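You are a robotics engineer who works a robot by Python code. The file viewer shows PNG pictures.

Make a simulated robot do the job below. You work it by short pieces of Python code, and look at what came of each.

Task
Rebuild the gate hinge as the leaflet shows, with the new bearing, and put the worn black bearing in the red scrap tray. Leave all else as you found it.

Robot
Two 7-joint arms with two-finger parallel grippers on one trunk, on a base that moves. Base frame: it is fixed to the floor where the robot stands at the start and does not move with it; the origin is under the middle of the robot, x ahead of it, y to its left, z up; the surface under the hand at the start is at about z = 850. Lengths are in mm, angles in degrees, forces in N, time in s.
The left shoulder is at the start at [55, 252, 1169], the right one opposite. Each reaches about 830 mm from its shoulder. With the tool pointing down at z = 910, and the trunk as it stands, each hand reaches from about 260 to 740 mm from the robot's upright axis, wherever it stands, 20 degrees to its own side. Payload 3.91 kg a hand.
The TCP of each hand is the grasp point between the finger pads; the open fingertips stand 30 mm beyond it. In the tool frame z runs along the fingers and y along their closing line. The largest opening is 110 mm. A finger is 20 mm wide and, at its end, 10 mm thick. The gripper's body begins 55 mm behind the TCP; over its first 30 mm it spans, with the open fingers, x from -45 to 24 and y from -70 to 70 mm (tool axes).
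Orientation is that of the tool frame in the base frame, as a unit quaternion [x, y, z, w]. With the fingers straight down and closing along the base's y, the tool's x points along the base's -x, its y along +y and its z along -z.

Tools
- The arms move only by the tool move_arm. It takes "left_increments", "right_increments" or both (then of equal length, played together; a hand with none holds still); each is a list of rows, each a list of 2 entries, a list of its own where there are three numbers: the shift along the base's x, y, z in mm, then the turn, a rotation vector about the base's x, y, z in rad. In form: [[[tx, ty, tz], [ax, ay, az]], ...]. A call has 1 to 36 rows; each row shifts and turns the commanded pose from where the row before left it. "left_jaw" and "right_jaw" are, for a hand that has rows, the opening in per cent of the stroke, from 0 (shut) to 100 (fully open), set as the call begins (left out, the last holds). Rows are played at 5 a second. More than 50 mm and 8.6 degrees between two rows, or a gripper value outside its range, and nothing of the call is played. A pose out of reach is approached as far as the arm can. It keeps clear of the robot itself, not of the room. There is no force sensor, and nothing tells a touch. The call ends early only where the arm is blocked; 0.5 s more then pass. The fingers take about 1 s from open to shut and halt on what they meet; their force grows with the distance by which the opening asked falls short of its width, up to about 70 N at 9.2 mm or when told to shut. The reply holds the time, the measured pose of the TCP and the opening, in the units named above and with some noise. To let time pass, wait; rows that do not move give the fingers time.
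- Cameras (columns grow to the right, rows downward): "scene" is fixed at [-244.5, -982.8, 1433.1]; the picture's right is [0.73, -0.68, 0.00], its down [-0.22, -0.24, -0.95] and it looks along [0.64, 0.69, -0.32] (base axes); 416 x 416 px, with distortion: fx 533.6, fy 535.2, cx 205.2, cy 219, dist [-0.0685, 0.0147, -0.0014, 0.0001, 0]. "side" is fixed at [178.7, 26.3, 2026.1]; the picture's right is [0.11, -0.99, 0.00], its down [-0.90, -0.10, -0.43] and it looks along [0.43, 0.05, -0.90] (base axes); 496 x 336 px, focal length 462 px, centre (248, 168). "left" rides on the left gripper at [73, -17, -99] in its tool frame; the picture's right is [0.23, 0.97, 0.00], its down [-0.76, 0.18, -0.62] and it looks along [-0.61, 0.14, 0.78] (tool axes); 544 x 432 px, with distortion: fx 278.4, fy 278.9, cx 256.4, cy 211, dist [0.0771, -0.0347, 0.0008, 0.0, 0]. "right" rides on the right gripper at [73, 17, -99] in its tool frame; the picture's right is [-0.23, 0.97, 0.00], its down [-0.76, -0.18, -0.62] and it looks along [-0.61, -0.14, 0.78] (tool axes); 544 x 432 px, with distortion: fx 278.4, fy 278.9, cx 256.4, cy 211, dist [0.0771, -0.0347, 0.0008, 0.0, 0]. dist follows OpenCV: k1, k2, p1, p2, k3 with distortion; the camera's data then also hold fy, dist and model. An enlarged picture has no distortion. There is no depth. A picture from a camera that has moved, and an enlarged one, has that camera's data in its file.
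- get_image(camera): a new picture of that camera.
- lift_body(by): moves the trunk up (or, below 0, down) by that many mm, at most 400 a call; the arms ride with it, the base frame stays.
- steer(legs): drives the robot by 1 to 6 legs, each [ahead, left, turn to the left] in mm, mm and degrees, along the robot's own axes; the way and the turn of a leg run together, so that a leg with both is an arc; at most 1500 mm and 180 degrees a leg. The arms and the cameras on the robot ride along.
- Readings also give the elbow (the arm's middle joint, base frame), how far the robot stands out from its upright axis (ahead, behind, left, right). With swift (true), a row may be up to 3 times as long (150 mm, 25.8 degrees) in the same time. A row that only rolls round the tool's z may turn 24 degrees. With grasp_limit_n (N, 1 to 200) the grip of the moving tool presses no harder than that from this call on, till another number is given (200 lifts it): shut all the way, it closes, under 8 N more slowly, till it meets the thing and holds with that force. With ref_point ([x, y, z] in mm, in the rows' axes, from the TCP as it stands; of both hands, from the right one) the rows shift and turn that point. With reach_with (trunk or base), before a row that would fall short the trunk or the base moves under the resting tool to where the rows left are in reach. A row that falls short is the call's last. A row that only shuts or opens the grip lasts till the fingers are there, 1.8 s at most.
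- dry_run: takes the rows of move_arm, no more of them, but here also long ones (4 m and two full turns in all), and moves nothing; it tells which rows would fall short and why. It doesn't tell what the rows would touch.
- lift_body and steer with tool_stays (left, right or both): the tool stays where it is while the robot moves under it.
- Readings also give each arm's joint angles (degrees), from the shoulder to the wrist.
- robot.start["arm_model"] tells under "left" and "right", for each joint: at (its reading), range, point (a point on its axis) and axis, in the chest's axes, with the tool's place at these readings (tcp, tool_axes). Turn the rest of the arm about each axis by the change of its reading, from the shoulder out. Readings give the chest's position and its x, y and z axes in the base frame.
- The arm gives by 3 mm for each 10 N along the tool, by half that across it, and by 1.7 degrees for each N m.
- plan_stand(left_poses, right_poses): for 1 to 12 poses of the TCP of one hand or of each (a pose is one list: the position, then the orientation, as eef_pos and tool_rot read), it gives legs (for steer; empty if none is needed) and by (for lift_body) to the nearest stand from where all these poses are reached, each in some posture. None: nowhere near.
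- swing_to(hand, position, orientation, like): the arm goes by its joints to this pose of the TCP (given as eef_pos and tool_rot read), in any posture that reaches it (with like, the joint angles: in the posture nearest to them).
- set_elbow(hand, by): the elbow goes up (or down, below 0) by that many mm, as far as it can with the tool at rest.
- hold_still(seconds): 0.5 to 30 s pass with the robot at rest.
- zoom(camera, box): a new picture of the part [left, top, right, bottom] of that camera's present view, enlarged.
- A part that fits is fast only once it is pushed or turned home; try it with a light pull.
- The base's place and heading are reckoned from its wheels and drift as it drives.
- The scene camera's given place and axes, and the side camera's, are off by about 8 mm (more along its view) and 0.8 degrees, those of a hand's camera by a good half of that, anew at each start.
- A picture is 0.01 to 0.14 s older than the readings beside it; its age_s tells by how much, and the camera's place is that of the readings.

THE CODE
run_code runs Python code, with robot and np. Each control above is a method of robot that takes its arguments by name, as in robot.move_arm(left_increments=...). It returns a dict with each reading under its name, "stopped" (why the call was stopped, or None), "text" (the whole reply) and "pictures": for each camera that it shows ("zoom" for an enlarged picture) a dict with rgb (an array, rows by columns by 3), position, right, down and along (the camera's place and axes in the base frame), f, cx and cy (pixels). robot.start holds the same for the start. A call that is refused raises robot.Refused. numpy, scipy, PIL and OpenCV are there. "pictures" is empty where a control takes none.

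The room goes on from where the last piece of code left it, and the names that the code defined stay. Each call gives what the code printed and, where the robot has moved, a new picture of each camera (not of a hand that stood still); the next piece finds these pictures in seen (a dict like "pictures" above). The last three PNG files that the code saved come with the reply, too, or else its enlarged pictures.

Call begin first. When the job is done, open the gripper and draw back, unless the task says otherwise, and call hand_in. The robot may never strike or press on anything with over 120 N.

Request:
begin()

```text
The code runs in /workdir/runs/start0.
time: 0.0
left_eef_pos: [294.9, 46.9, 1265.0]
left_tool_rot: [0.0, 1.0, 0.0, 0.0]
left_width: 110.3
left_joint angles: [138.9, 16.3, -61.8, 107.5, -53.3, 112.5, -74.8]
left_elbow: [343.9, 318.7, 1324.0]
right_eef_pos: [359.9, -238.6, 1201.9]
right_tool_rot: [0.0, 1.0, 0.001, 0.0]
right_width: 109.9
right_joint angles: [11.6, 141.1, 36.6, 118.9, -39.0, 78.9, -133.7]
right_elbow: [133.9, -452.1, 1430.0]
trunk travel left (down, up): [-429.0, 85.0]
robot x, y, heading: [2.5, -2.5, 0.0]
stands out: [419.0, 280.0, 387.0, 525.0]
chest position: [38.2, 0.1, 1176.9]
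chest axes: [[0.9168, 0.0, -0.3994], [0.0, 1.0, 0.0], [0.3994, 0.0, 0.9168]]
at 0 s; pictures: scene, right, left, side
```

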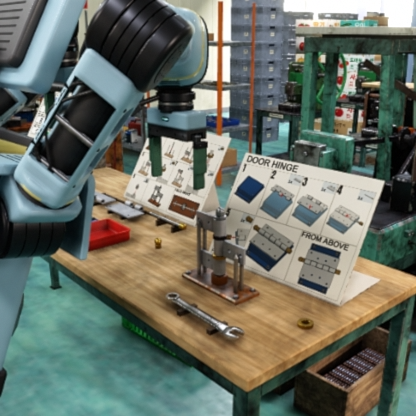

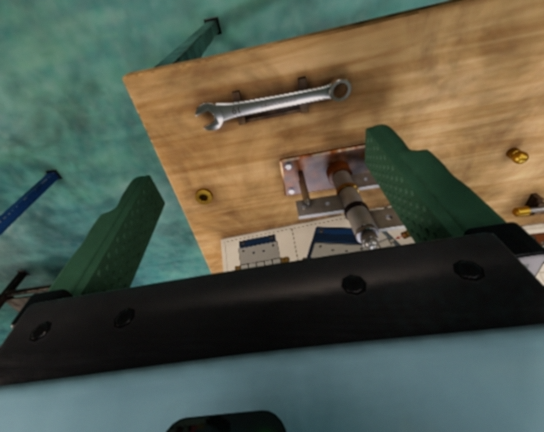

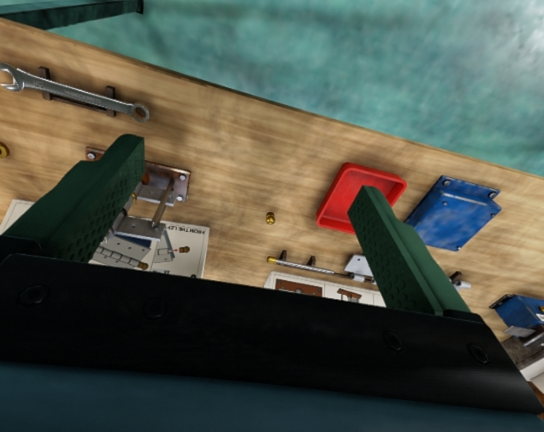

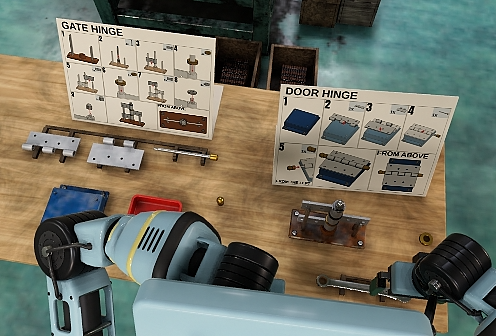

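```python
from PIL import Image
def sv(p,name,sc=1):
    im=Image.fromarray(p['rgb'] if isinstance(p,dict) else p)
    if sc!=1: im=im.resize((int(im.width*sc),int(im.height*sc)),Image.LANCZOS)
    im.save(name)
r=robot.zoom(camera='side',box=[50,10,225,145]); p=r['pictures']['zoom']; print(p['rgb'].shape); sv(p,'a.png',2)
r=robot.zoom(camera='scene',box=[170,190,270,320]); sv(r['pictures']['zoom'],'b.png',2)
r=robot.zoom(camera='side',box=[280,180,450,310]); sv(r['pictures']['zoom'],'c.png',2)
print(r['text'])
print(robot.start['arm_model'])
```

```text
(336, 496, 3)
2.58 times; it has an f, cx and cy of its own
{'left': {'at': [138.89, 16.25, -61.81, 107.54, -53.3, 112.55, -74.84], 'range': [[-66.0, 170.0], [-23.0, 147.0], [-147.0, 147.0], [2.0, 144.0], [-164.0, 164.0], [-115.0, 115.0], [-172.0, 172.0]], 'point': [[20.0, 182.0, 0.0], [20.0, 252.0, 0.0], [83.0, 279.9, 72.2], [224.3, 319.7, 255.6], [203.7, 232.5, 305.9], [125.4, 46.3, 359.3], [147.4, 46.3, 308.8]], 'axis': [[0.0, -1.0, 0.0], [-0.7535, 0.0, 0.6575], [-0.6312, -0.2798, -0.7234], [0.751, -0.4535, -0.4799], [0.375, 0.8912, -0.2554], [0.8846, -0.2616, 0.3861], [-0.3999, 0.0006, 0.9165]], 'slides': [False, False, False, False, False, False, False], 'tcp': [201.4, 46.2, 185.1], 'tool_axes': [[-0.9165, 0.0, -0.3999], [0.0002, 1.0, -0.0006], [0.3999, -0.0006, -0.9165]]}, 'right': {'at': [11.57, 141.09, 36.57, 118.89, -38.98, 78.86, -133.69], 'range': [[-66.0, 170.0], [-23.0, 147.0], [-147.0, 147.0], [2.0, 144.0], [-164.0, 164.0], [-115.0, 115.0], [-172.0, 172.0]], 'point': [[20.0, -182.0, 0.0], [20.0, -252.0, 0.0], [4.4, -314.7, 76.1], [-10.6, -447.1, 269.5], [64.3, -387.2, 306.4], [210.2, -239.0, 326.0], [232.2, -239.0, 275.6]], 'axis': [[0.0, -1.0, 0.0], [-0.9797, 0.0, -0.2006], [-0.1561, -0.6282, 0.7623], [-0.6849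, 0.6249, 0.3747], [0.6986, 0.7094, 0.0938], [-0.6627, 0.6909, -0.2889], [0.3997, 0.0001, -0.9167]], 'slides': [False, False, False, False, False, False, False], 'tcp': [286.2, -239.0, 151.9], 'tool_axes': [[-0.9167, 0.0001, -0.3997], [0.0, 1.0, 0.0001], [0.3997, 0.0001, -0.9167]]}}
at 0 s; pictures: a.png, b.png, c.png
```

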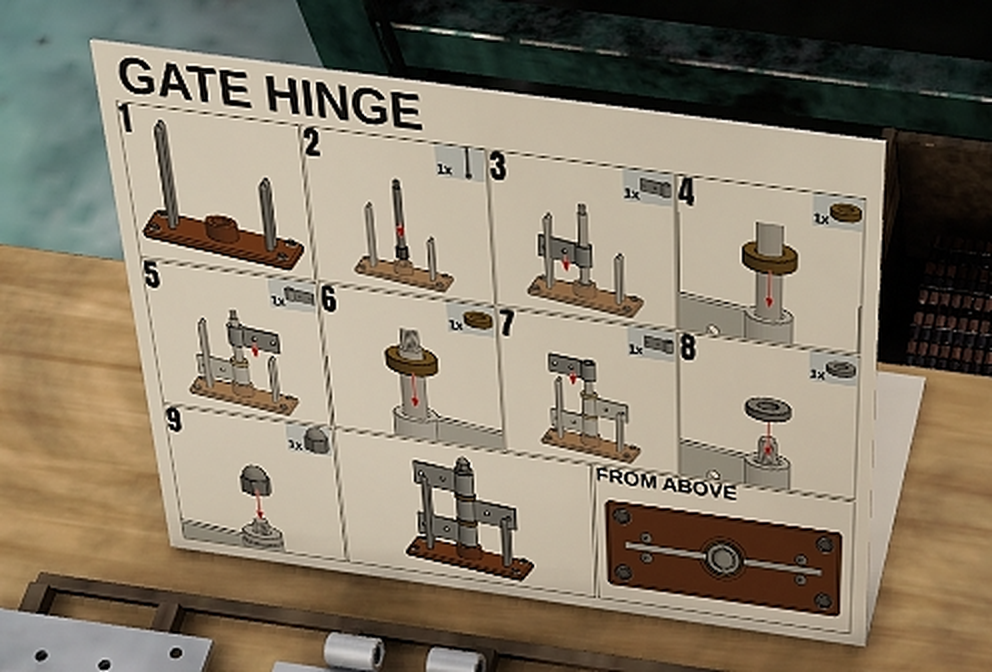

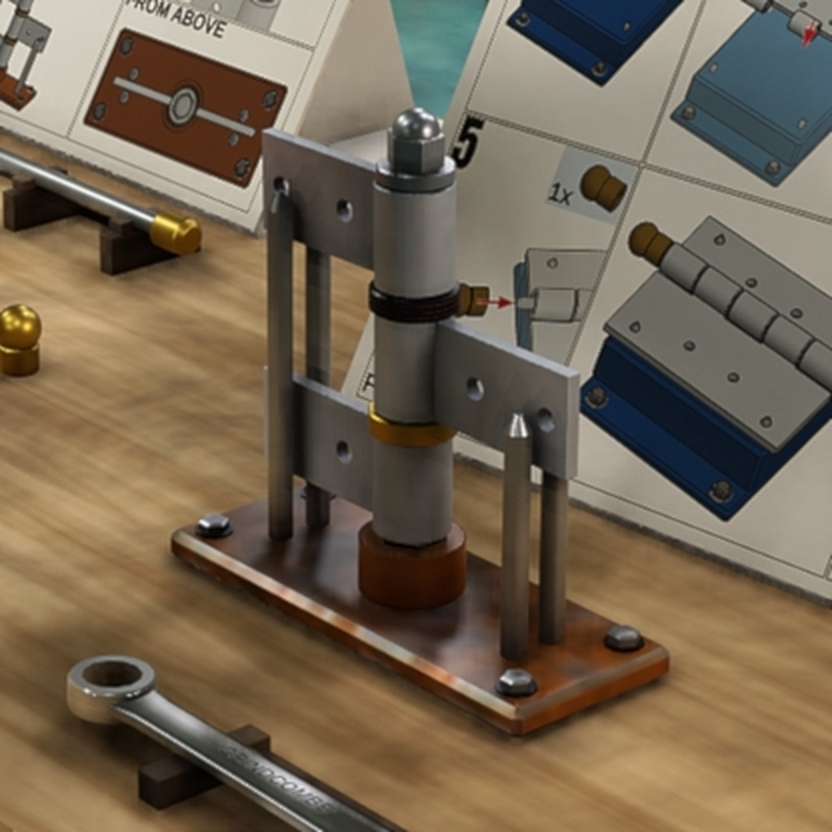

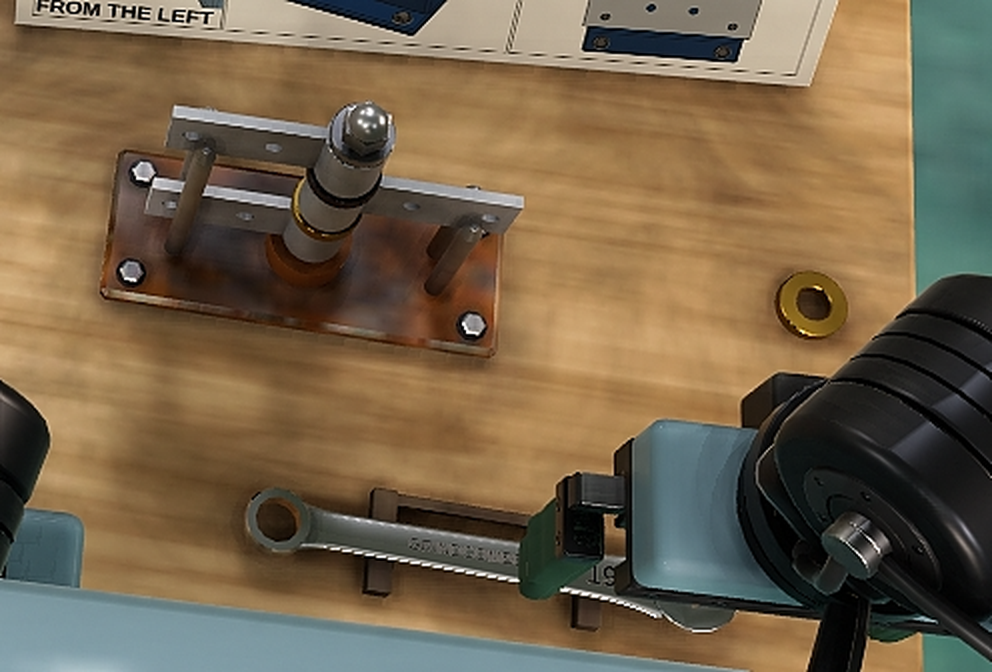

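```python
r=robot.zoom(camera='side',box=[130,35,215,100]); sv(r['pictures']['zoom'],'a.png',2)
r=robot.zoom(camera='side',box=[70,70,155,135]); sv(r['pictures']['zoom'],'b.png',2)
r=robot.zoom(camera='scene',box=[120,130,230,230]); sv(r['pictures']['zoom'],'c.png',2)
```

```text
at 0 s; pictures: a.png, b.png, c.png
```

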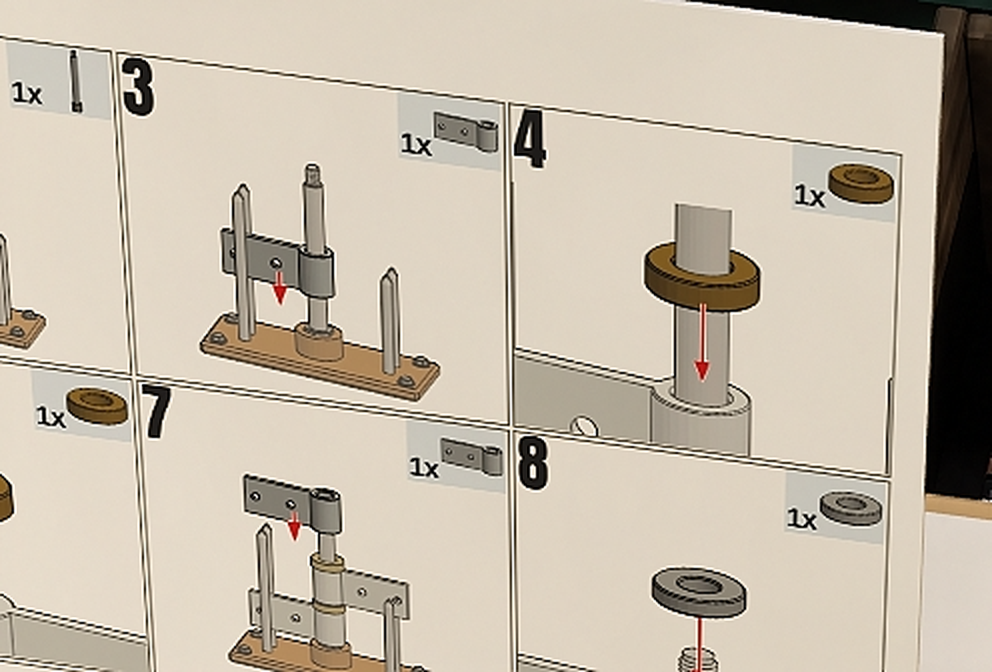

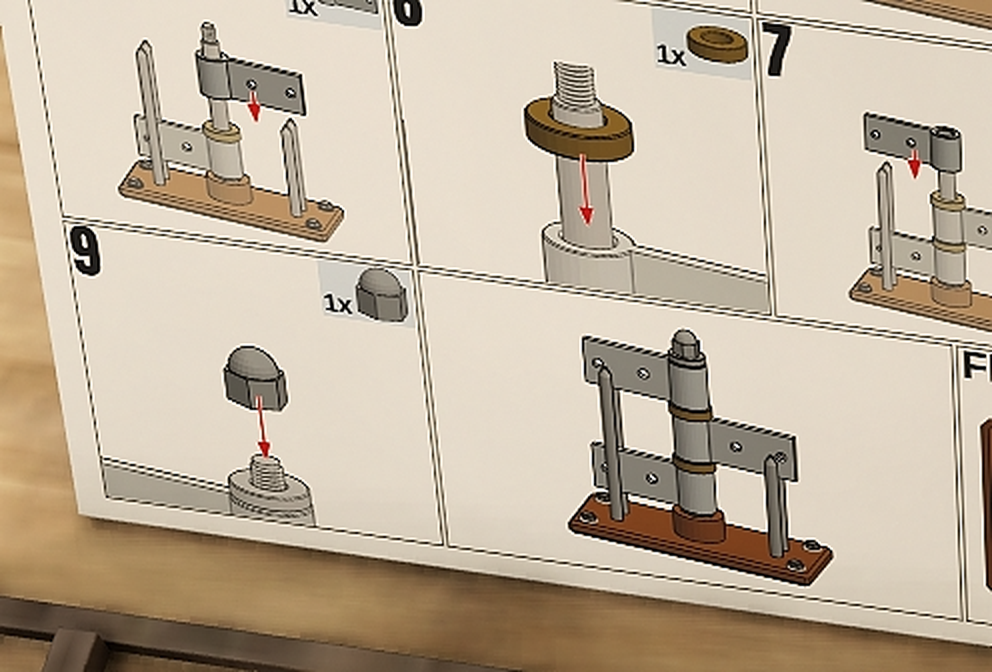

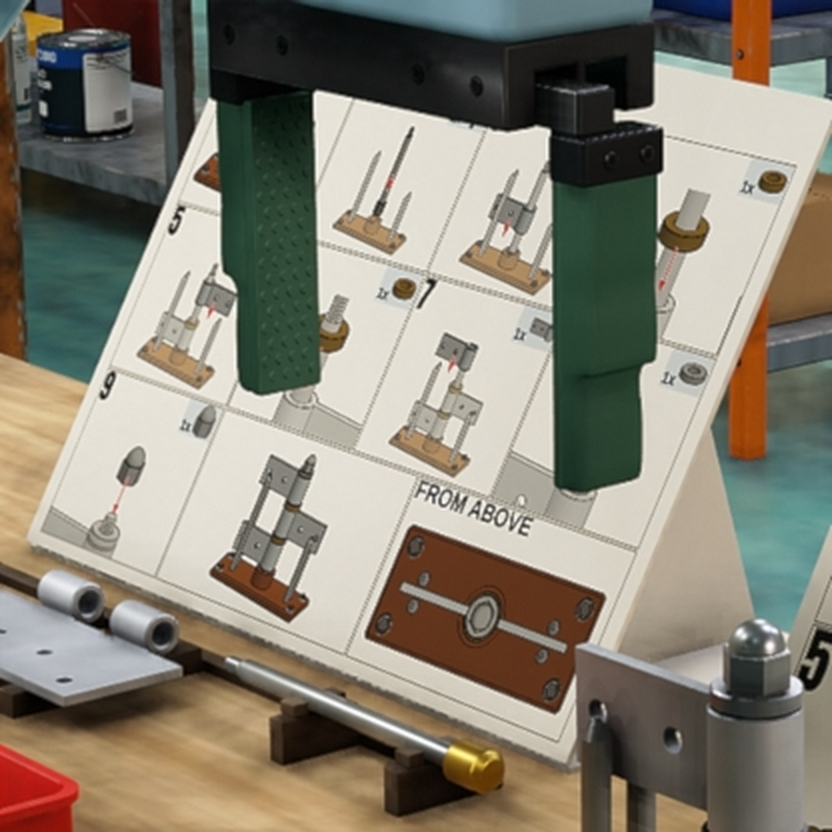

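```python
import cv2
from scipy.spatial.transform import Rotation as Rot
np.set_printoptions(precision=2,suppress=True,linewidth=150)
for k,p in robot.start['pictures'].items(): print(k,{a:b for a,b in p.items() if a!='rgb'})
def camK(p):
    return np.array([[p['f'],0,p['cx']],[0,p.get('fy',p['f']),p['cy']],[0,0,1.]]), np.array(p.get('dist',[0,0,0,0,0]) if p.get('dist') is not None else [0]*5,float)
def camR(p): return np.array([p['right'],p['down'],p['along']],float).T
def ray(p,u,v):
    K,D=camK(p)
    x=cv2.undistortPoints(np.array([[[u,v]]],float),K,D)[0,0]
    d=camR(p)@np.array([x[0],x[1],1.]); return np.array(p['position'],float),d/np.linalg.norm(d)
def proj(p,P):
    K,D=camK(p); P=np.atleast_2d(np.array(P,float))
    c=(P-np.array(p['position']))@camR(p)
    uv,_=cv2.projectPoints(c.reshape(-1,1,3),np.zeros(3),np.zeros(3),K,D); return uv.reshape(-1,2).squeeze()
def tri(*rays):
    A=np.zeros((3,3));b=np.zeros(3)
    for o,d in rays:
        M=np.eye(3)-np.outer(d,d);A+=M;b+=M@o
    X=np.linalg.solve(A,b)
    return X,[float(np.linalg.norm((np.eye(3)-np.outer(d,d))@(X-o))) for o,d in rays]
def onz(r,z):
    o,d=r; return o+d*(z-o[2])/d[2]
zs=robot.zoom(camera='scene',box=[170,190,270,320])['pictures']['zoom']
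zt=robot.zoom(camera='side',box=[280,180,450,310])['pictures']['zoom']
print({a:b for a,b in zs.items() if a!='rgb'})
def rz(p,u,v,s=2): return ray(p,(u+.5)/s-.5,(v+.5)/s-.5)
print('nut top',tri(rz(zs,416,122),rz(zt,368,120)))
print('bolt FR',tri(rz(zs,516,680),rz(zt,472,324)))
print('bolt FL',tri(rz(zs,213,523),rz(zt,131,271)))
print('post R front',tri(rz(zs,518,415),rz(zt,478,228)))
print('post L front',tri(rz(zs,279,192),rz(zt,208,148)))
print('leaf top corner',tri(rz(zs,266,130),rz(zt,173,112)))
print('leaf R corner',tri(rz(zs,572,374),rz(zt,523,204)))
print('wrench ring',tri(rz(zs,111,672),rz(zt,277,519)))
print('new bearing',onz(rz(zt,812,302),856))
```

```text
scene {'position': array([-244.5, -982.8, 1433.1]), 'right': array([ 0.73, -0.68,  0.  ]), 'down': array([-0.22, -0.24, -0.95]), 'along': array([ 0.64,  0.69, -0.32]), 'f': 533.6, 'cx': 205.2, 'cy': 219.0, 'fy': 535.2, 'dist': array([-0.07,  0.01, -0.  ,  0.  ,  0.  ]), 'model': 'radial', 'age_s': 0.081}
right {'position': array([ 286.2, -222.3, 1299.6]), 'right': array([ 0.23,  0.97, -0.  ]), 'down': array([ 0.76, -0.18,  0.62]), 'along': array([ 0.61, -0.14, -0.78]), 'f': 278.4, 'cx': 256.4, 'cy': 211.0, 'fy': 278.9, 'dist': array([ 0.08, -0.03,  0.  ,  0.  ,  0.  ]), 'model': 'radial', 'age_s': 0.026}
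left {'position': array([ 222.1,   29.6, 1365. ]), 'right': array([-0.23,  0.97, -0.  ]), 'down': array([0.76, 0.18, 0.62]), 'along': array([ 0.61,  0.14, -0.78]), 'f': 278.4, 'cx': 256.4, 'cy': 211.0, 'fy': 278.9, 'dist': array([ 0.08, -0.03,  0.  ,  0.  ,  0.  ]), 'model': 'radial', 'age_s': 0.05}
side {'position': array([ 178.7,   26.3, 2026.1]), 'right': array([ 0.11, -0.99,  0.  ]), 'down': array([-0.9 , -0.1 , -0.43]), 'along': array([ 0.43,  0.05, -0.9 ]), 'f': 461.6, 'cx': 248.0, 'cy': 168.0, 'age_s': 0.058}
{'position': array([-244.5, -982.8, 1433.1]), 'right': array([ 0.73, -0.68,  0.  ]), 'down': array([-0.22, -0.24, -0.95]), 'along': array([ 0.64,  0.69, -0.32]), 'f': 1706.8, 'cx': 160.4, 'cy': 92.5, 'age_s': 0.081}
nut top (array([ 581.01, -139.02, 1053.7 ]), [3.0097268174747525, 3.009726817474926])
bolt FR (array([ 551.91, -223.62,  870.86]), [1.9770113455058451, 1.9770113455058447])
bolt FL (array([558.68, -52.15, 873.27]), [1.264028979221534, 1.2640289792216426])
post R front (array([ 568.82, -206.07,  963.19]), [1.8456165651670575, 1.8456165651671224])
post L front (array([ 574.85,  -73.48, 1012.45]), [1.52871472537807, 1.5287147253779885])
leaf top corner (array([ 583.69,  -55.54, 1030.71]), [2.1684151602669557, 2.168415160266838])
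leaf R corner (array([ 576.89, -223.19,  981.37]), [2.649532600906221, 2.649532600906045])
wrench ring (array([ 442.35, -130.02,  877.33]), [1.4920545135866747, 1.492054513586721])
new bearing [ 586.01 -396.73  856.  ]
at 0 s; pictures: 008_zoom.png, 009_zoom.png
```

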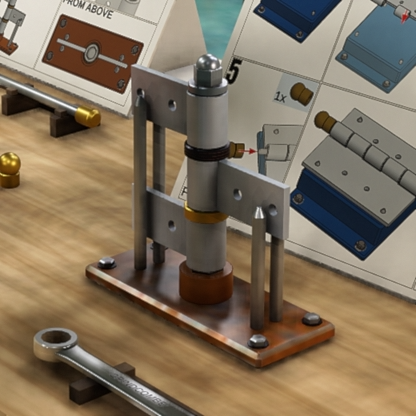

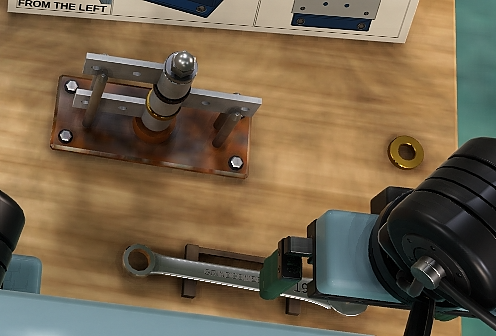

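```python
S=robot.start['pictures']
print('door TL',tri(ray(S['scene'],248,152),ray(S['side'],281,84)))
print('door TR',tri(ray(S['scene'],384,181),ray(S['side'],458,97)))
print('door BR',tri(ray(S['scene'],338,305),ray(S['side'],422,196)))
print('door BL',onz(ray(S['side'],273,184),858))
print('bearing',tri(ray(S['scene'],306,322),ray(S['side'],425,239)))
print('brass knob',tri(ray(S['scene'],158,241),ray(S['side'],220,200)))
print('tray',onz(ray(S['side'],133,196),885),onz(ray(S['side'],182,202),885))
print('table corner',onz(ray(S['scene'],246,383),858))
r=robot.dry_run(right_increments=[[[220,100,-50],[0,0,0]],[[0,0,-90],[0,0,0]]]); print(r['text'])
r=robot.hold_still(seconds=0.5); print(r)
r=robot.hold_still(seconds=0.5); print(r['text'])
```

```text
door TL (array([ 841.66,   19.36, 1125.52]), [5.528016613817092, 5.528016613817234])
door TR (array([ 853.15, -396.84, 1121.1 ]), [3.903277341892839, 3.9032773418928524])
door BR (array([ 708.78, -394.63,  856.58]), [3.7633987344899094, 3.7633987344898885])
door BL [694.37  15.65 858.  ]
bearing (array([ 586.11, -395.51,  860.99]), [4.683237215123801, 4.683237215123655])
brass knob (array([622.3 , 151.42, 881.93]), [0.7884312088265159, 0.7884312088266552])
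tray [605.45 383.34 885.  ] [603.35 250.64 885.  ]
table corner [ 346.47 -451.36  858.  ]
right hand would fall short: row 1, 2 (row 1: joint 2 at its end (1 is at the shoulder); short by 79.0 mm and 0.0 degrees; another posture of the arm reaches the last pose; with reach_with the robot looks for a place from which the rows are in reach)
{'stopped': None, 'text': 'time: 0.5\nleft_eef_pos: [294.9, 47.0, 1265.0]\nleft_tool_rot: [0.0, 1.0, 0.0, 0.0]\nleft_width: 110.3\nleft_joint angles: [138.9, 16.3, -61.8, 107.5, -53.3, 112.6, -74.8]\nleft_elbow: [343.9, 318.7, 1324.0]\nright_eef_pos: [359.9, -238.6, 1201.9]\nright_tool_rot: [0.0, 1.0, 0.001, 0.0]\nright_width: 109.9\nright_joint angles: [11.6, 141.1, 36.6, 118.9, -39.0, 78.9, -133.7]\nright_elbow: [133.9, -452.1, 1430.0]\ntrunk travel left (down, up): [-429.0, 85.0]\nrobot x, y, heading: [2.5, -2.5, 0.0]\nstands out: [419.0, 280.0, 387.0, 525.0]\nchest position: [38.2, 0.1, 1176.9]\nchest axes: [[0.9168, 0.0, -0.3994], [0.0, 1.0, 0.0], [0.3994, 0.0, 0.9168]]', 'time': 0.5, 'left_eef_pos': [294.9, 47.0, 1265.0], 'left_tool_rot': [0.0, 1.0, 0.0, 0.0], 'left_width': 110.3, 'left_joint angles': [138.9, 16.3, -61.8, 107.5, -53.3, 112.6, -74.8], 'left_elbow': [343.9, 318.7, 1324.0], 'right_eef_pos': [359.9, -238.6, 1201.9], 'right_tool_rot': [0.0, 1.0, 0.001, 0.0], 'right_width': 109.9, 'right_joint angles': [11.6, 141.1, 36.6, 118.9, -39.0, 78.9, -133.7], 'right_elbow': [133.9, -452.1, 1430.0], 'trunk travel left (down, up)': [-429.0, 85.0], 'robot x, y, heading': [2.5, -2.5, 0.0], 'stands out': [419.0, 280.0, 387.0, 525.0], 'chest position': [38.2, 0.1, 1176.9], 'chest axes': [[0.9168, 0.0, -0.3994], [0.0, 1.0, 0.0], [0.3994, 0.0, 0.9168]], 'pictures': {}}
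time: 1.0
left_eef_pos: [294.9, 46.9, 1265.0]
left_tool_rot: [0.0, 1.0, 0.0, 0.0]
left_width: 110.3
left_joint angles: [138.9, 16.3, -61.8, 107.5, -53.3, 112.5, -74.8]
left_elbow: [343.9, 318.7, 1324.0]
right_eef_pos: [359.9, -238.6, 1201.9]
right_tool_rot: [0.0, 1.0, 0.001, 0.0]
right_width: 109.9
right_joint angles: [11.6, 141.1, 36.6, 118.9, -39.0, 78.9, -133.7]
right_elbow: [133.9, -452.1, 1430.0]
trunk travel left (down, up): [-429.0, 85.0]
robot x, y, heading: [2.5, -2.5, 0.0]
stands out: [419.0, 280.0, 387.0, 525.0]
chest position: [38.2, 0.1, 1176.9]
chest axes: [[0.9168, 0.0, -0.3994], [0.0, 1.0, 0.0], [0.3994, 0.0, 0.9168]]
at 1 s; pictures: scene, side
```

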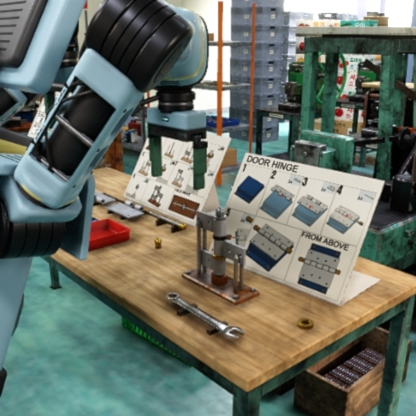

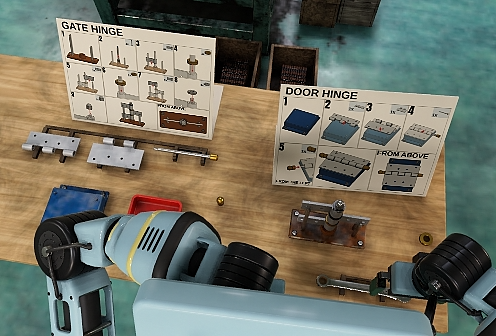

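```python
from scipy.optimize import least_squares
AM=robot.start['arm_model']
def fk(h,q,st):
    m=AM[h]; R=np.eye(3); t=np.zeros(3); pts=[]
    for i in range(7):
        a=np.array(m['axis'][i]);a/=np.linalg.norm(a); p=np.array(m['point'][i])
        pts.append(R@p+t)
        Ri=Rot.from_rotvec(a*np.radians(q[i]-m['at'][i])).as_matrix()
        t=R@(p-Ri@p)+t; R=R@Ri
    C=np.array(st['chest axes']).T; c=np.array(st['chest position'])
    P=C@(R@np.array(m['tcp'])+t)+c; Rt=C@R@np.array(m['tool_axes']).T
    return P,Rt,[C@x+c for x in pts]
st=r
for h in ['left','right']:
    P,Rt,pts=fk(h,st[h+'_joint angles'],st); print(P,Rot.from_matrix(Rt).as_quat(),pts[3])
RD=Rot.from_quat([0,1,0,0])
def Rdown(yaw=0): return Rot.from_euler('z',yaw,degrees=True)*RD
def ik(h,P,R,st,q0,w=0.0):
    rg=np.array(AM[h]['range'])
    def f(q):
        p,Rt,_=fk(h,q,st)
        return np.r_[p-P,(Rot.from_matrix(Rt)*R.inv()).as_rotvec()*200,w*(q-q0)]
    s=least_squares(f,np.clip(q0,rg[:,0]+1,rg[:,1]-1),bounds=(rg[:,0],rg[:,1]))
    return s.x,np.linalg.norm(s.fun[:6])
rng=np.random.default_rng(0)
def sols(h,P,R,st,n=25):
    rg=np.array(AM[h]['range']);out=[]
    for i in range(n):
        q,e=ik(h,np.array(P,float),R,st,rng.uniform(rg[:,0],rg[:,1]))
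        if e<1: out.append((np.min(np.minimum(q-rg[:,0],rg[:,1]-q)[:6]),q,fk(h,q,st)[2][3]))
    out.sort(key=lambda x:-x[0]); return out
for dz in [0,80]:
    s2=dict(st); s2['chest position']=np.array(st['chest position'])+[0,0,dz]
    for z in [1070,1150]:
        print(dz,z)
        for o in sols('right',[581,-139,z],Rdown(),s2)[:8]: print('  ',round(o[0]),o[1].round(),o[2].round())
```

```text
[ 296.98   46.32 1266.43] [-0.  1. -0.  0.] [ 345.84  320.09 1321.68]
[ 361.13 -238.9  1202.07] [-0.  1. -0.  0.] [ 135.98 -446.94 1428.3 ]
0 1070
   21 [ 126.   24.  -94.   75.  -79.   94. -129.] [ 366. -359. 1235.]
   18 [ 122.   24.  -88.   75.  -83.   97. -128.] [ 369. -359. 1219.]
   12 [ 117.   23.  -79.   75.  -90.  103. -128.] [ 373. -357. 1192.]
   12 [ 117.   23.  -79.   75.  -91.  103. -128.] [ 373. -357. 1192.]
   11 [ 116.   23.  -77.   75.   89. -104.   52.] [ 373. -356. 1188.]
   9 [ 114.   23.  -74.   75.  -94.  106. -128.] [ 375. -354. 1179.]
   8 [ 113.   22.  -72.   75.   85. -107.   52.] [ 375. -352. 1174.]
   8 [ 113.   22.  -72.   75.   85. -107.   52.] [ 375. -352. 1174.]
0 1150
   25 [ 145.   19. -114.   68.  122.  -90.   44.] [ 341. -332. 1326.]
   22 [ 148.   17. -120.   68.  -53.   87. -138.] [ 335. -325. 1339.]
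   15 [ 134.   21.  -95.   68.  107. -100.   48.] [ 358. -344. 1280.]
   13 [ 131.   21.  -90.   68.  103. -102.   49.] [ 362. -344. 1267.]
   7 [ 156.   10. -140.   68.  145.  -78.   33.] [ 314. -290. 1378.]
   0 [ 119.   19.  -67.   68.   86. -115.   50.] [ 378. -333. 1212.]
80 1070
   26 [117.  25. -93.  78.  93. -89.  53.] [ 371. -365. 1265.]
   24 [114.  25. -89.  78.  90. -91.  53.] [ 371. -365. 1253.]
   23 [113.  25. -88.  78.  89. -92.  53.] [ 371. -365. 1249.]
   20 [ 110.   25.  -83.   78.  -94.   95. -127.] [ 371. -364. 1235.]
   18 [108.  24. -79.  78.  83. -97.  52.] [ 371. -362. 1225.]
   14 [ 105.   24.  -74.   78. -101.  101. -128.] [ 371. -359. 1209.]
   2 [  93.   18.  -53.   78.   62. -113.   47.] [ 366. -333. 1153.]
   1 [  92.   18.  -52.   78.   61. -114.   47.] [ 366. -331. 1150.]
80 1150
   25 [ 142.   19. -122.   75.  -58.   78. -135.] [ 348. -335. 1389.]
   21 [ 125.   24.  -93.   75.  -80.   94. -129.] [ 367. -359. 1311.]
   14 [ 148.   15. -133.   75.  -48.   72. -140.] [ 339. -316. 1415.]
   13 [ 118.   24.  -81.   75.   91. -102.   52.] [ 372. -358. 1278.]
   13 [ 117.   23.  -80.   75.  -89.  102. -128.] [ 372. -357. 1276.]
   12 [ 116.   23.  -78.   75.   89. -103.   52.] [ 373. -356. 1269.]
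   7 [ 111.   22.  -70.   75.   83. -108.   52.] [ 376. -350. 1248.]
   6 [ 151.   11. -141.   75.  -39.   68. -144.] [ 332. -297. 1432.]
at 1 s; pictures: none, as the robot has not moved
```

```python
ST={}
def upd(r):
    ST.update({k:v for k,v in r.items() if k not in('pictures','text')}); 
    if r.get('stopped'): print('STOPPED',r['stopped'])
    return r
def show(h=None):
    for h in ([h] if h else ['left','right']):
        print(h,ST[h+'_eef_pos'],ST[h+'_tool_rot'],'w',ST[h+'_width'],ST[h+'_joint angles'])
    print('chest',ST['chest position'],ST['chest axes'][0],'t',ST['time'],ST['robot x, y, heading'])
r=upd(robot.lift_body(by=70)); print(r['text'])
r=upd(robot.move_arm(left_increments=[[[20,40,-5],[0,0,0]]]*6)); show(); print(r['text'][-300:])
try:
    r=upd(robot.swing_to(hand='right',position=[500,-200,1230],orientation=[0,1,0,0],like=[135,22,-100,85,-70,94,-129])); show()
except robot.Refused as e: print(e)
```

```text
time: 2.5
left_eef_pos: [298.2, 45.8, 1333.9]
left_tool_rot: [0.0, 1.0, -0.001, -0.002]
left_width: 110.3
left_joint angles: [122.9, 15.9, -62.4, 103.0, -58.9, 115.2, -80.5]
left_elbow: [315.1, 321.4, 1381.9]
right_eef_pos: [361.9, -237.6, 1270.5]
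right_tool_rot: [0.0, 1.0, 0.001, -0.001]
right_width: 109.9
right_joint angles: [-10.8, 139.9, 42.8, 112.6, -44.2, 81.4, -132.7]
right_elbow: [136.6, -448.0, 1483.4]
trunk travel left (down, up): [-499.0, 15.0]
robot x, y, heading: [2.5, -2.5, 0.0]
stands out: [415.0, 280.0, 385.0, 530.0]
chest position: [-0.8, -0.3, 1248.9]
chest axes: [[0.9809, 0.0, -0.1943], [0.0, 1.0, 0.0], [0.1943, 0.0, 0.9809]]
left [417.0, 285.7, 1306.2] [0.001, 1.0, 0.0, 0.0] w 110.3 [139.4, 49.5, -99.1, 96.2, -62.8, 107.2, -131.2]
right [360.3, -239.5, 1271.7] [0.0, 1.0, 0.002, 0.0] w 109.9 [-11.2, 139.5, 43.3, 112.6, -44.6, 81.6, -132.4]
chest [-3.4, -0.5, 1249.1] [0.9818, 0.0, -0.19] t 4.9 [2.5, -2.5, 0.0]
t joints allow a turn about the tool's z of: [40.0, -320.0]
trunk travel left (down, up): [-499.0, 15.0]
robot x, y, heading: [2.5, -2.5, 0.0]
stands out: [469.0, 280.0, 558.0, 532.0]
chest position: [-3.4, -0.5, 1249.1]
chest axes: [[0.9818, 0.0, -0.19], [0.0, 1.0, 0.0001], [0.19, -0.0001, 0.9818]]
left [417.4, 286.2, 1305.7] [0.0, 1.0, 0.0, 0.0] w 110.3 [138.6, 49.6, -98.8, 96.2, -63.1, 107.3, -131.2]
right [500.4, -199.4, 1229.8] [0.002, 1.0, 0.001, 0.0] w 109.9 [126.8, 33.8, -100.3, 83.8, -69.0, 96.8, -130.4]
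chest [-3.5, 0.3, 1250.8] [0.9827, 0.0, -0.1853] t 10.9 [2.5, -2.5, 0.0]
at 11 s; pictures: scene, right, left, side
```

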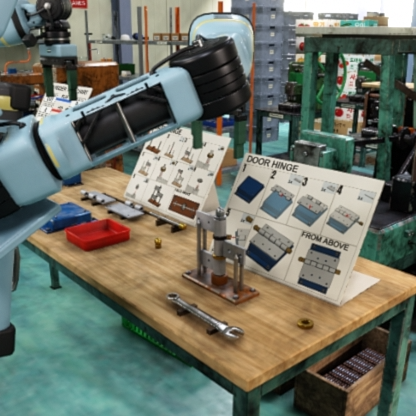

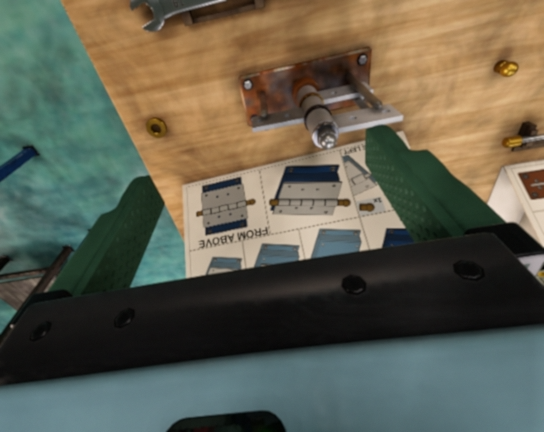

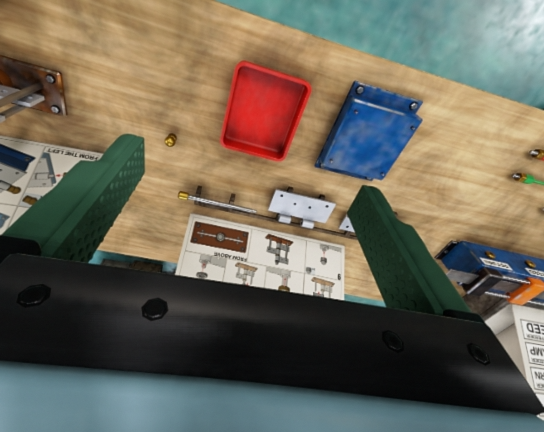

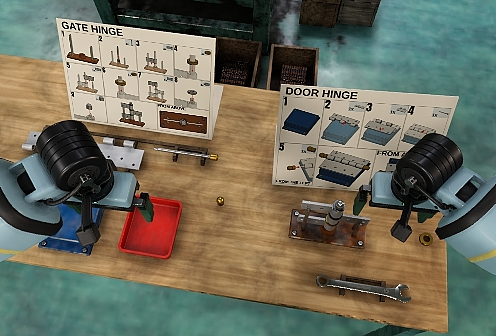

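```python
def pose(h): return np.array(ST[h+'_eef_pos'],float),Rot.from_quat(ST[h+'_tool_rot'])
def rows_to(P0,R0,P,R,step,astep):
    d=np.array(P,float)-P0; rv=(R*R0.inv()).as_rotvec()
    n=int(max(1,np.ceil(np.linalg.norm(d)/step),np.ceil(np.degrees(np.linalg.norm(rv))/astep)))
    return [[list(map(float,d/n)),list(map(float,rv/n))]]*n
def play(h,rows,jaw=None,**kw):
    r=None
    for i in range(0,len(rows),36):
        a={h+'_increments':rows[i:i+36]}
        if jaw is not None: a[h+'_jaw']=jaw
        r=upd(robot.move_arm(**a,**kw))
        if r['stopped']: break
    return r
Z=[[0,0,0],[0,0,0]]
def goto(h,P,R=None,step=30,astep=8,jaw=None,**kw):
    P0,R0=pose(h)
    if R is None: R=R0
    return play(h,rows_to(P0,R0,P,R,step,astep)+[Z],jaw,**kw)
def snap(cam,box=None):
    r=robot.get_image(camera=cam) if box is None else robot.zoom(camera=cam,box=[float(b) for b in box])
    p=dict(list(r['pictures'].values())[0]) if box is None else dict(r['pictures']['zoom'])
    p['cam']=cam
    if cam in('left','right'): p['tcp'],p['R']=pose(cam)
    return p
views=[]
def Rt(yaw,rx=0,ry=0): return Rot.from_rotvec(np.radians([rx,ry,0]))*Rdown(yaw)
for P,R in [([500,-140,1200],Rt(0)),([560,-140,1140],Rt(0)),([580,-220,1150],Rt(-30)),([520,-260,1150],Rt(0,15,0)),([580,-80,1180],Rt(0,0,-12)),([580,-140,1160],Rt(45)),([560,-200,1160],Rt(90)),([600,-140,1160],Rt(135)),([600,-140,1160],Rt(180))]:
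    r=goto('right',P,R); upd(robot.hold_still(seconds=0.5))
    p=snap('right'); views.append(p); show('right')
    print('   cam in tool',p['R'].inv().apply(p['position']-p['tcp']))
    if r['stopped']: break
def mosaic(ims,name,cols=3,sc=1):
    ims=[i['rgb'] if isinstance(i,dict) else i for i in ims]
    H=max(i.shape[0] for i in ims);W=max(i.shape[1] for i in ims);rows=(len(ims)+cols-1)//cols
    M=np.zeros((H*rows,W*cols,3),np.uint8)
    for k,i in enumerate(ims): M[k//cols*H:k//cols*H+i.shape[0],k%cols*W:k%cols*W+i.shape[1]]=i
    sv(M,name,sc)
mosaic(views,'a.png')
```

```text
right [499.0, -140.0, 1200.4] [-0.001, 1.0, -0.002, -0.002] w 109.9 [123.5, 26.8, -99.7, 83.5, -69.9, 93.5, -124.7]
chest [-3.8, 0.3, 1250.9] [0.9828, 0.0, -0.1848] t 12.5 [2.5, -2.5, 0.0]
   cam in tool [ 73.26  18.15 -99.08]
right [560.1, -141.2, 1142.0] [-0.002, 1.0, -0.001, 0.004] w 109.9 [115.9, 21.0, -101.6, 69.2, -74.9, 89.4, -133.5]
chest [-4.9, -0.1, 1250.7] [0.9828, 0.0, -0.1846] t 14.2 [2.5, -2.5, 0.0]
   cam in tool [ 72.73  18.09 -99.42]
right [580.6, -219.1, 1146.7] [0.26, 0.966, 0.003, 0.0] w 109.9 [118.1, 27.0, -105.4, 65.2, -72.9, 89.5, -113.8]
chest [-3.7, 0.1, 1249.2] [0.9818, 0.0, -0.1898] t 16.0 [2.5, -2.5, 0.0]
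   cam in tool [ 73.43  18.06 -99.08]
right [521.3, -260.2, 1152.8] [0.0, 0.992, 0.13, 0.0] w 109.9 [116.3, 46.2, -98.8, 83.9, -67.7, 84.7, -143.0]
chest [-4.0, -0.1, 1250.5] [0.9828, 0.0, -0.1847] t 18.2 [2.5, -2.5, 0.0]
   cam in tool [ 73.5   16.9  -98.68]
right [579.3, -80.0, 1179.9] [0.002, 0.995, -0.001, 0.103] w 109.9 [120.0, 14.1, -101.9, 67.9, -79.6, 83.6, -127.3]
chest [-4.0, -0.2, 1250.5] [0.9828, 0.0, -0.1848] t 20.8 [2.5, -2.5, 0.0]
   cam in tool [ 73.64  17.99 -96.66]
right [578.9, -130.3, 1161.9] [-0.319, 0.948, 0.002, 0.017] w 109.9 [109.3, 17.7, -85.5, 62.0, -86.9, 98.2, -172.4]
chest [-3.6, 0.3, 1249.8] [0.982, 0.0, -0.1888] t 23.0 [2.5, -2.5, 0.0]
   cam in tool [ 71.66  17.02 -99.18]
right [579.7, -130.1, 1161.7] [-0.319, 0.948, 0.002, 0.017] w 109.9 [109.3, 17.7, -85.5, 62.0, -86.9, 98.2, -172.4]
chest [-3.4, -0.6, 1250.3] [0.982, 0.0, -0.189] t 23.8 [2.5, -2.5, 0.0]
   cam in tool [ 72.26  17.22 -99.3 ]
right [579.7, -130.1, 1161.7] [-0.319, 0.948, 0.002, 0.017] w 109.9 [109.3, 17.7, -85.5, 62.0, -86.9, 98.2, -172.4]
chest [-3.5, -0.6, 1250.3] [0.982, 0.0, -0.189] t 24.6 [2.5, -2.5, 0.0]
   cam in tool [ 72.26  17.22 -99.3 ]
right [579.7, -130.2, 1161.7] [-0.319, 0.948, 0.002, 0.017] w 109.9 [109.3, 17.7, -85.5, 62.0, -86.9, 98.2, -172.4]
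chest [-3.5, -0.6, 1250.3] [0.982, 0.0, -0.189] t 25.4 [2.5, -2.5, 0.0]
   cam in tool [ 72.2  17.3 -99.3]
at 25 s; pictures: scene, right, side, a.png
```

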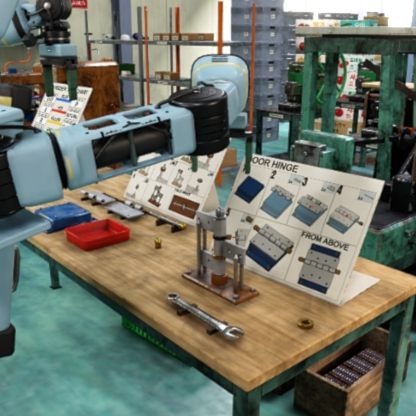

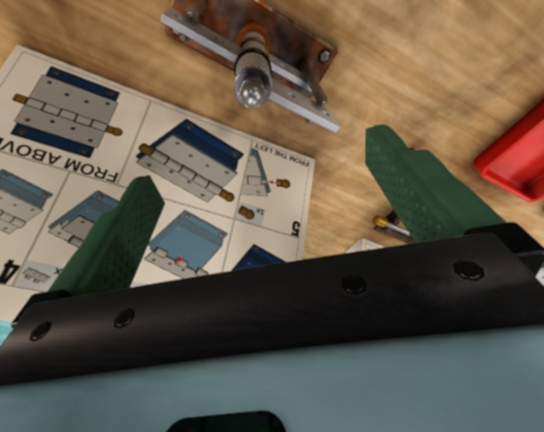

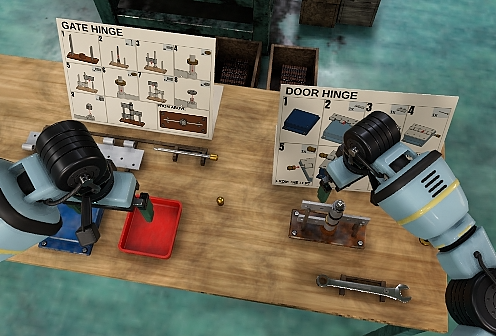

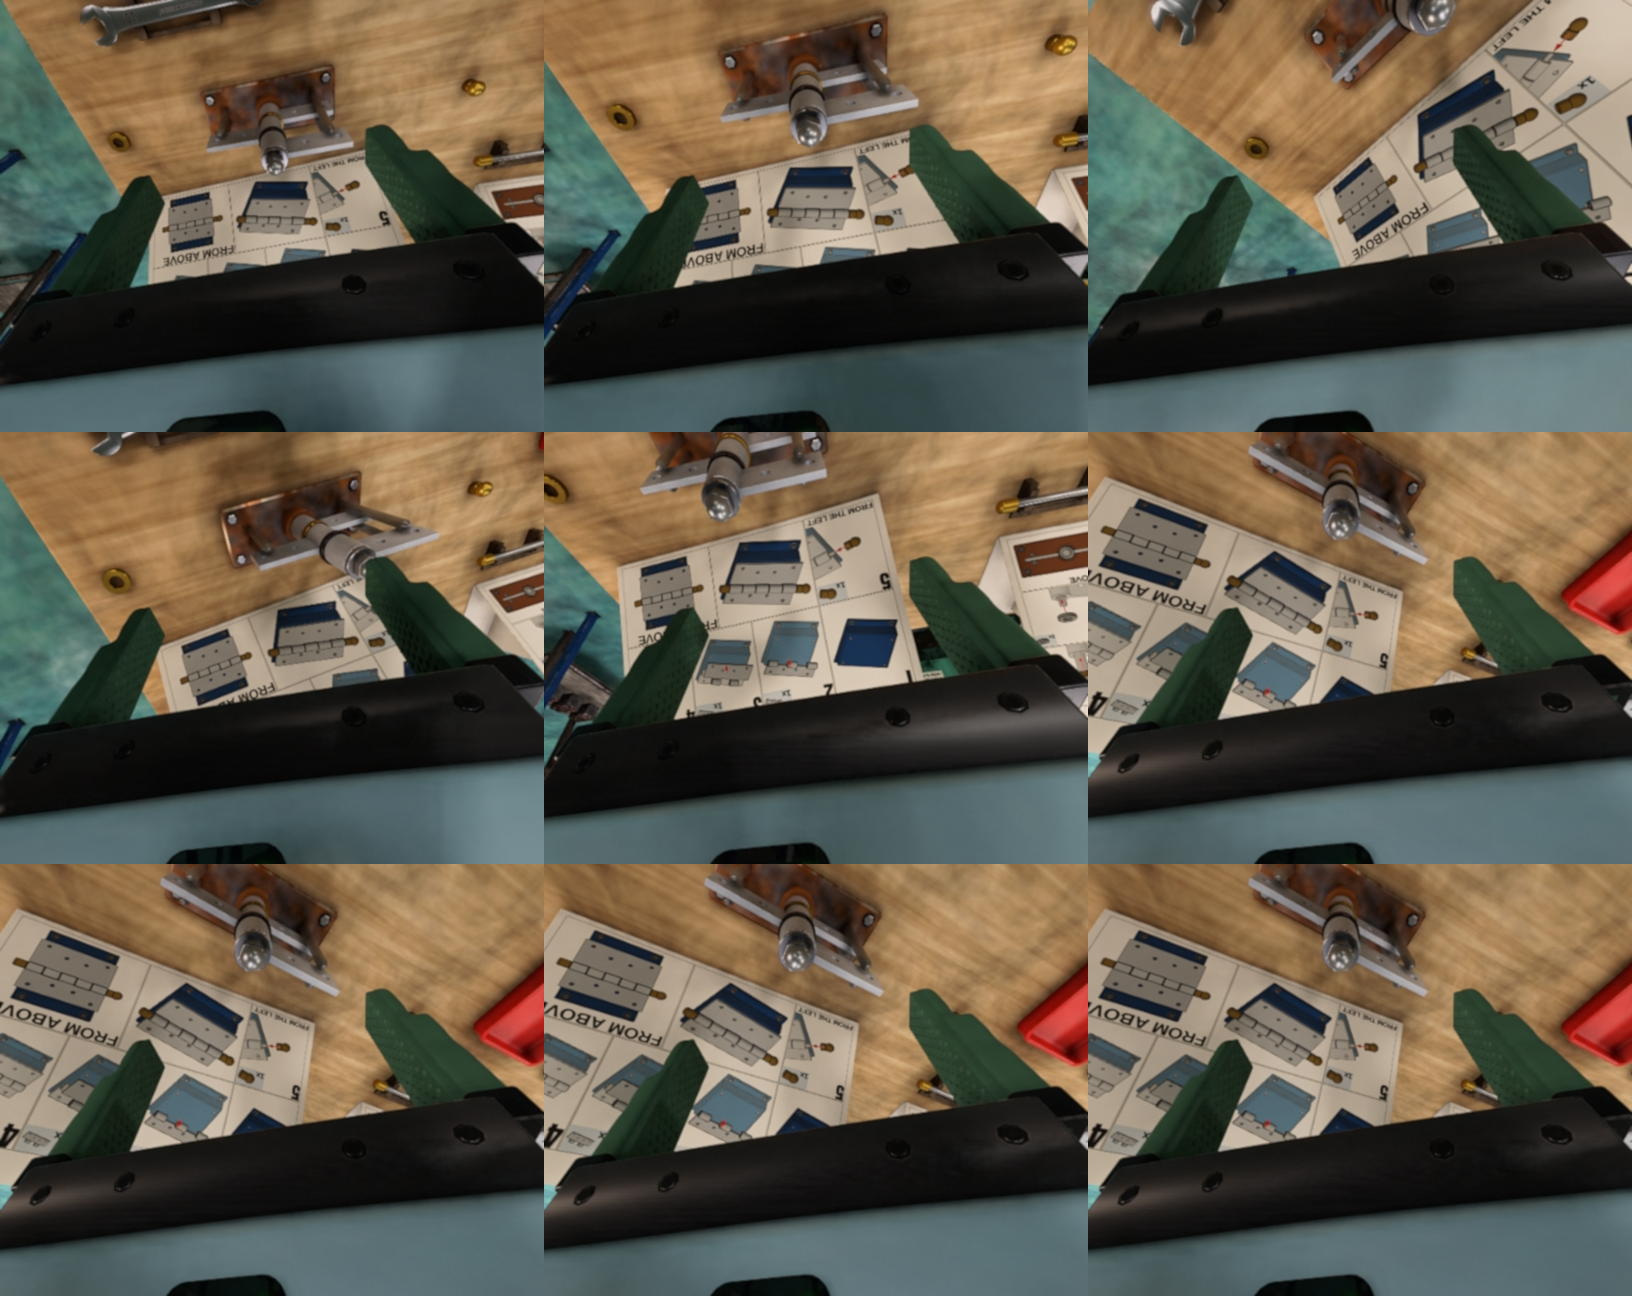

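```python
views=views[:6]
def play(h,rows,jaw=None,**kw):
    r=None
    for i in range(0,len(rows),36):
        a={h+'_increments':rows[i:i+36]}
        if jaw is not None: a[h+'_jaw']=jaw
        r=upd(robot.move_arm(**a,**kw))
        ex=[l for l in r['text'].split('\n') if not any(l.startswith(k) for k in ['time','left_','right_','trunk travel','robot x','stands out','chest ']) and 'allow a turn' not in l]
        if ex: print('NOTE',ex)
        if r['stopped'] or any('short' in l for l in ex): r['bad']=True; break
    return r
for P,R in [([560,-140,1160],Rt(0)),([560,-90,1160],Rt(-45)),([580,-70,1160],Rt(-90)),([600,-110,1160],Rt(-135)),([640,-140,1180],Rt(-180)),([580,-170,1180],Rt(-225)),([580,-200,1170],Rt(-270))]:
    r=goto('right',P,R); upd(robot.hold_still(seconds=0.5))
    p=snap('right'); views.append(p); show('right')
    print('   cam in tool',p['R'].inv().apply(p['position']-p['tcp']))
    if r.get('bad'): break
print(r['text'])
print(views[-1]['position'].tolist(),views[-1]['right'].tolist(),views[-1]['dist'].tolist())
mosaic(views[6:],'a.png')
```

```text
right [560.0, -140.9, 1159.7] [-0.002, 1.0, -0.001, 0.003] w 109.9 [109.4, 21.1, -85.8, 68.2, -85.6, 99.6, -132.5]
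chest [-3.5, -0.6, 1250.3] [0.982, 0.0, -0.189] t 27.4 [2.5, -2.5, 0.0]
   cam in tool [ 72.83  17.89 -99.17]
right [558.6, -89.2, 1160.5] [0.382, 0.924, -0.001, -0.002] w 109.9 [109.7, 13.6, -86.3, 62.8, -84.8, 99.2, -85.3]
chest [-3.5, -0.7, 1250.3] [0.982, 0.0, -0.189] t 29.7 [2.5, -2.5, 0.0]
   cam in tool [ 72.46  18.22 -98.15]
right [581.6, -70.7, 1159.2] [0.709, 0.705, 0.002, -0.001] w 109.9 [110.1, 7.4, -87.4, 52.0, -85.0, 98.4, -44.7]
chest [-3.5, -0.6, 1250.3] [0.982, 0.0, -0.189] t 31.8 [2.5, -2.5, 0.0]
   cam in tool [ 75.62  17.11 -98.46]
right [599.6, -110.3, 1159.7] [0.923, 0.384, -0.001, -0.002] w 109.9 [110.4, 9.5, -88.5, 47.9, -84.9, 98.6, -6.2]
chest [-3.5, -0.7, 1250.3] [0.982, 0.0, -0.189] t 34.1 [2.5, -2.5, 0.0]
   cam in tool [ 73.32  15.49 -98.09]
NOTE ['right hand out of reach, approached as far as the arm can: row 6 (row 6: the arm is stretched; short by 4.0 mm and 2.0 degrees)']
right [636.9, -138.5, 1180.2] [1.0, 0.023, 0.001, -0.001] w 109.9 [111.5, -4.7, -87.0, 11.5, -89.8, 100.9, 13.9]
chest [-5.3, 0.7, 1251.0] [0.9828, 0.0, -0.1845] t 36.3 [2.5, -2.5, 0.0]
   cam in tool [ 73.7   16.71 -97.38]
time: 35.8
left_eef_pos: [415.9, 286.1, 1303.9]
left_tool_rot: [0.0, 1.0, 0.0, 0.0]
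left_width: 110.3
left_joint angles: [138.5, 49.6, -98.8, 96.1, -63.1, 107.3, -131.3]
left_elbow: [205.1, 486.3, 1391.0]
right_eef_pos: [636.6, -138.4, 1179.7]
right_tool_rot: [1.0, 0.021, 0.0, -0.001]
right_width: 109.9
right_joint angles: [111.4, -4.7, -87.0, 11.4, -89.8, 100.9, 13.9]
right_elbow: [338.5, -194.6, 1313.1]
right hand out of reach, approached as far as the arm can: row 6 (row 6: the arm is stretched; short by 4.0 mm and 2.0 degrees)
right joints allow a turn about the tool's z of: [160.0, -190.0]
trunk travel left (down, up): [-499.0, 15.0]
robot x, y, heading: [2.5, -2.4, 0.0]
stands out: [737.0, 280.0, 558.0, 311.0]
chest position: [-5.5, 0.7, 1251.1]
chest axes: [[0.9829, 0.0, -0.1843], [0.0, 1.0, 0.0], [0.1843, 0.0001, 0.9829]]
[711.1, -152.0, 1277.7] [-0.1839, -0.9829, -0.0012] [0.0771, -0.0347, 0.0008, 0.0, 0.0]
at 36 s; pictures: scene, right, side, a.png
```

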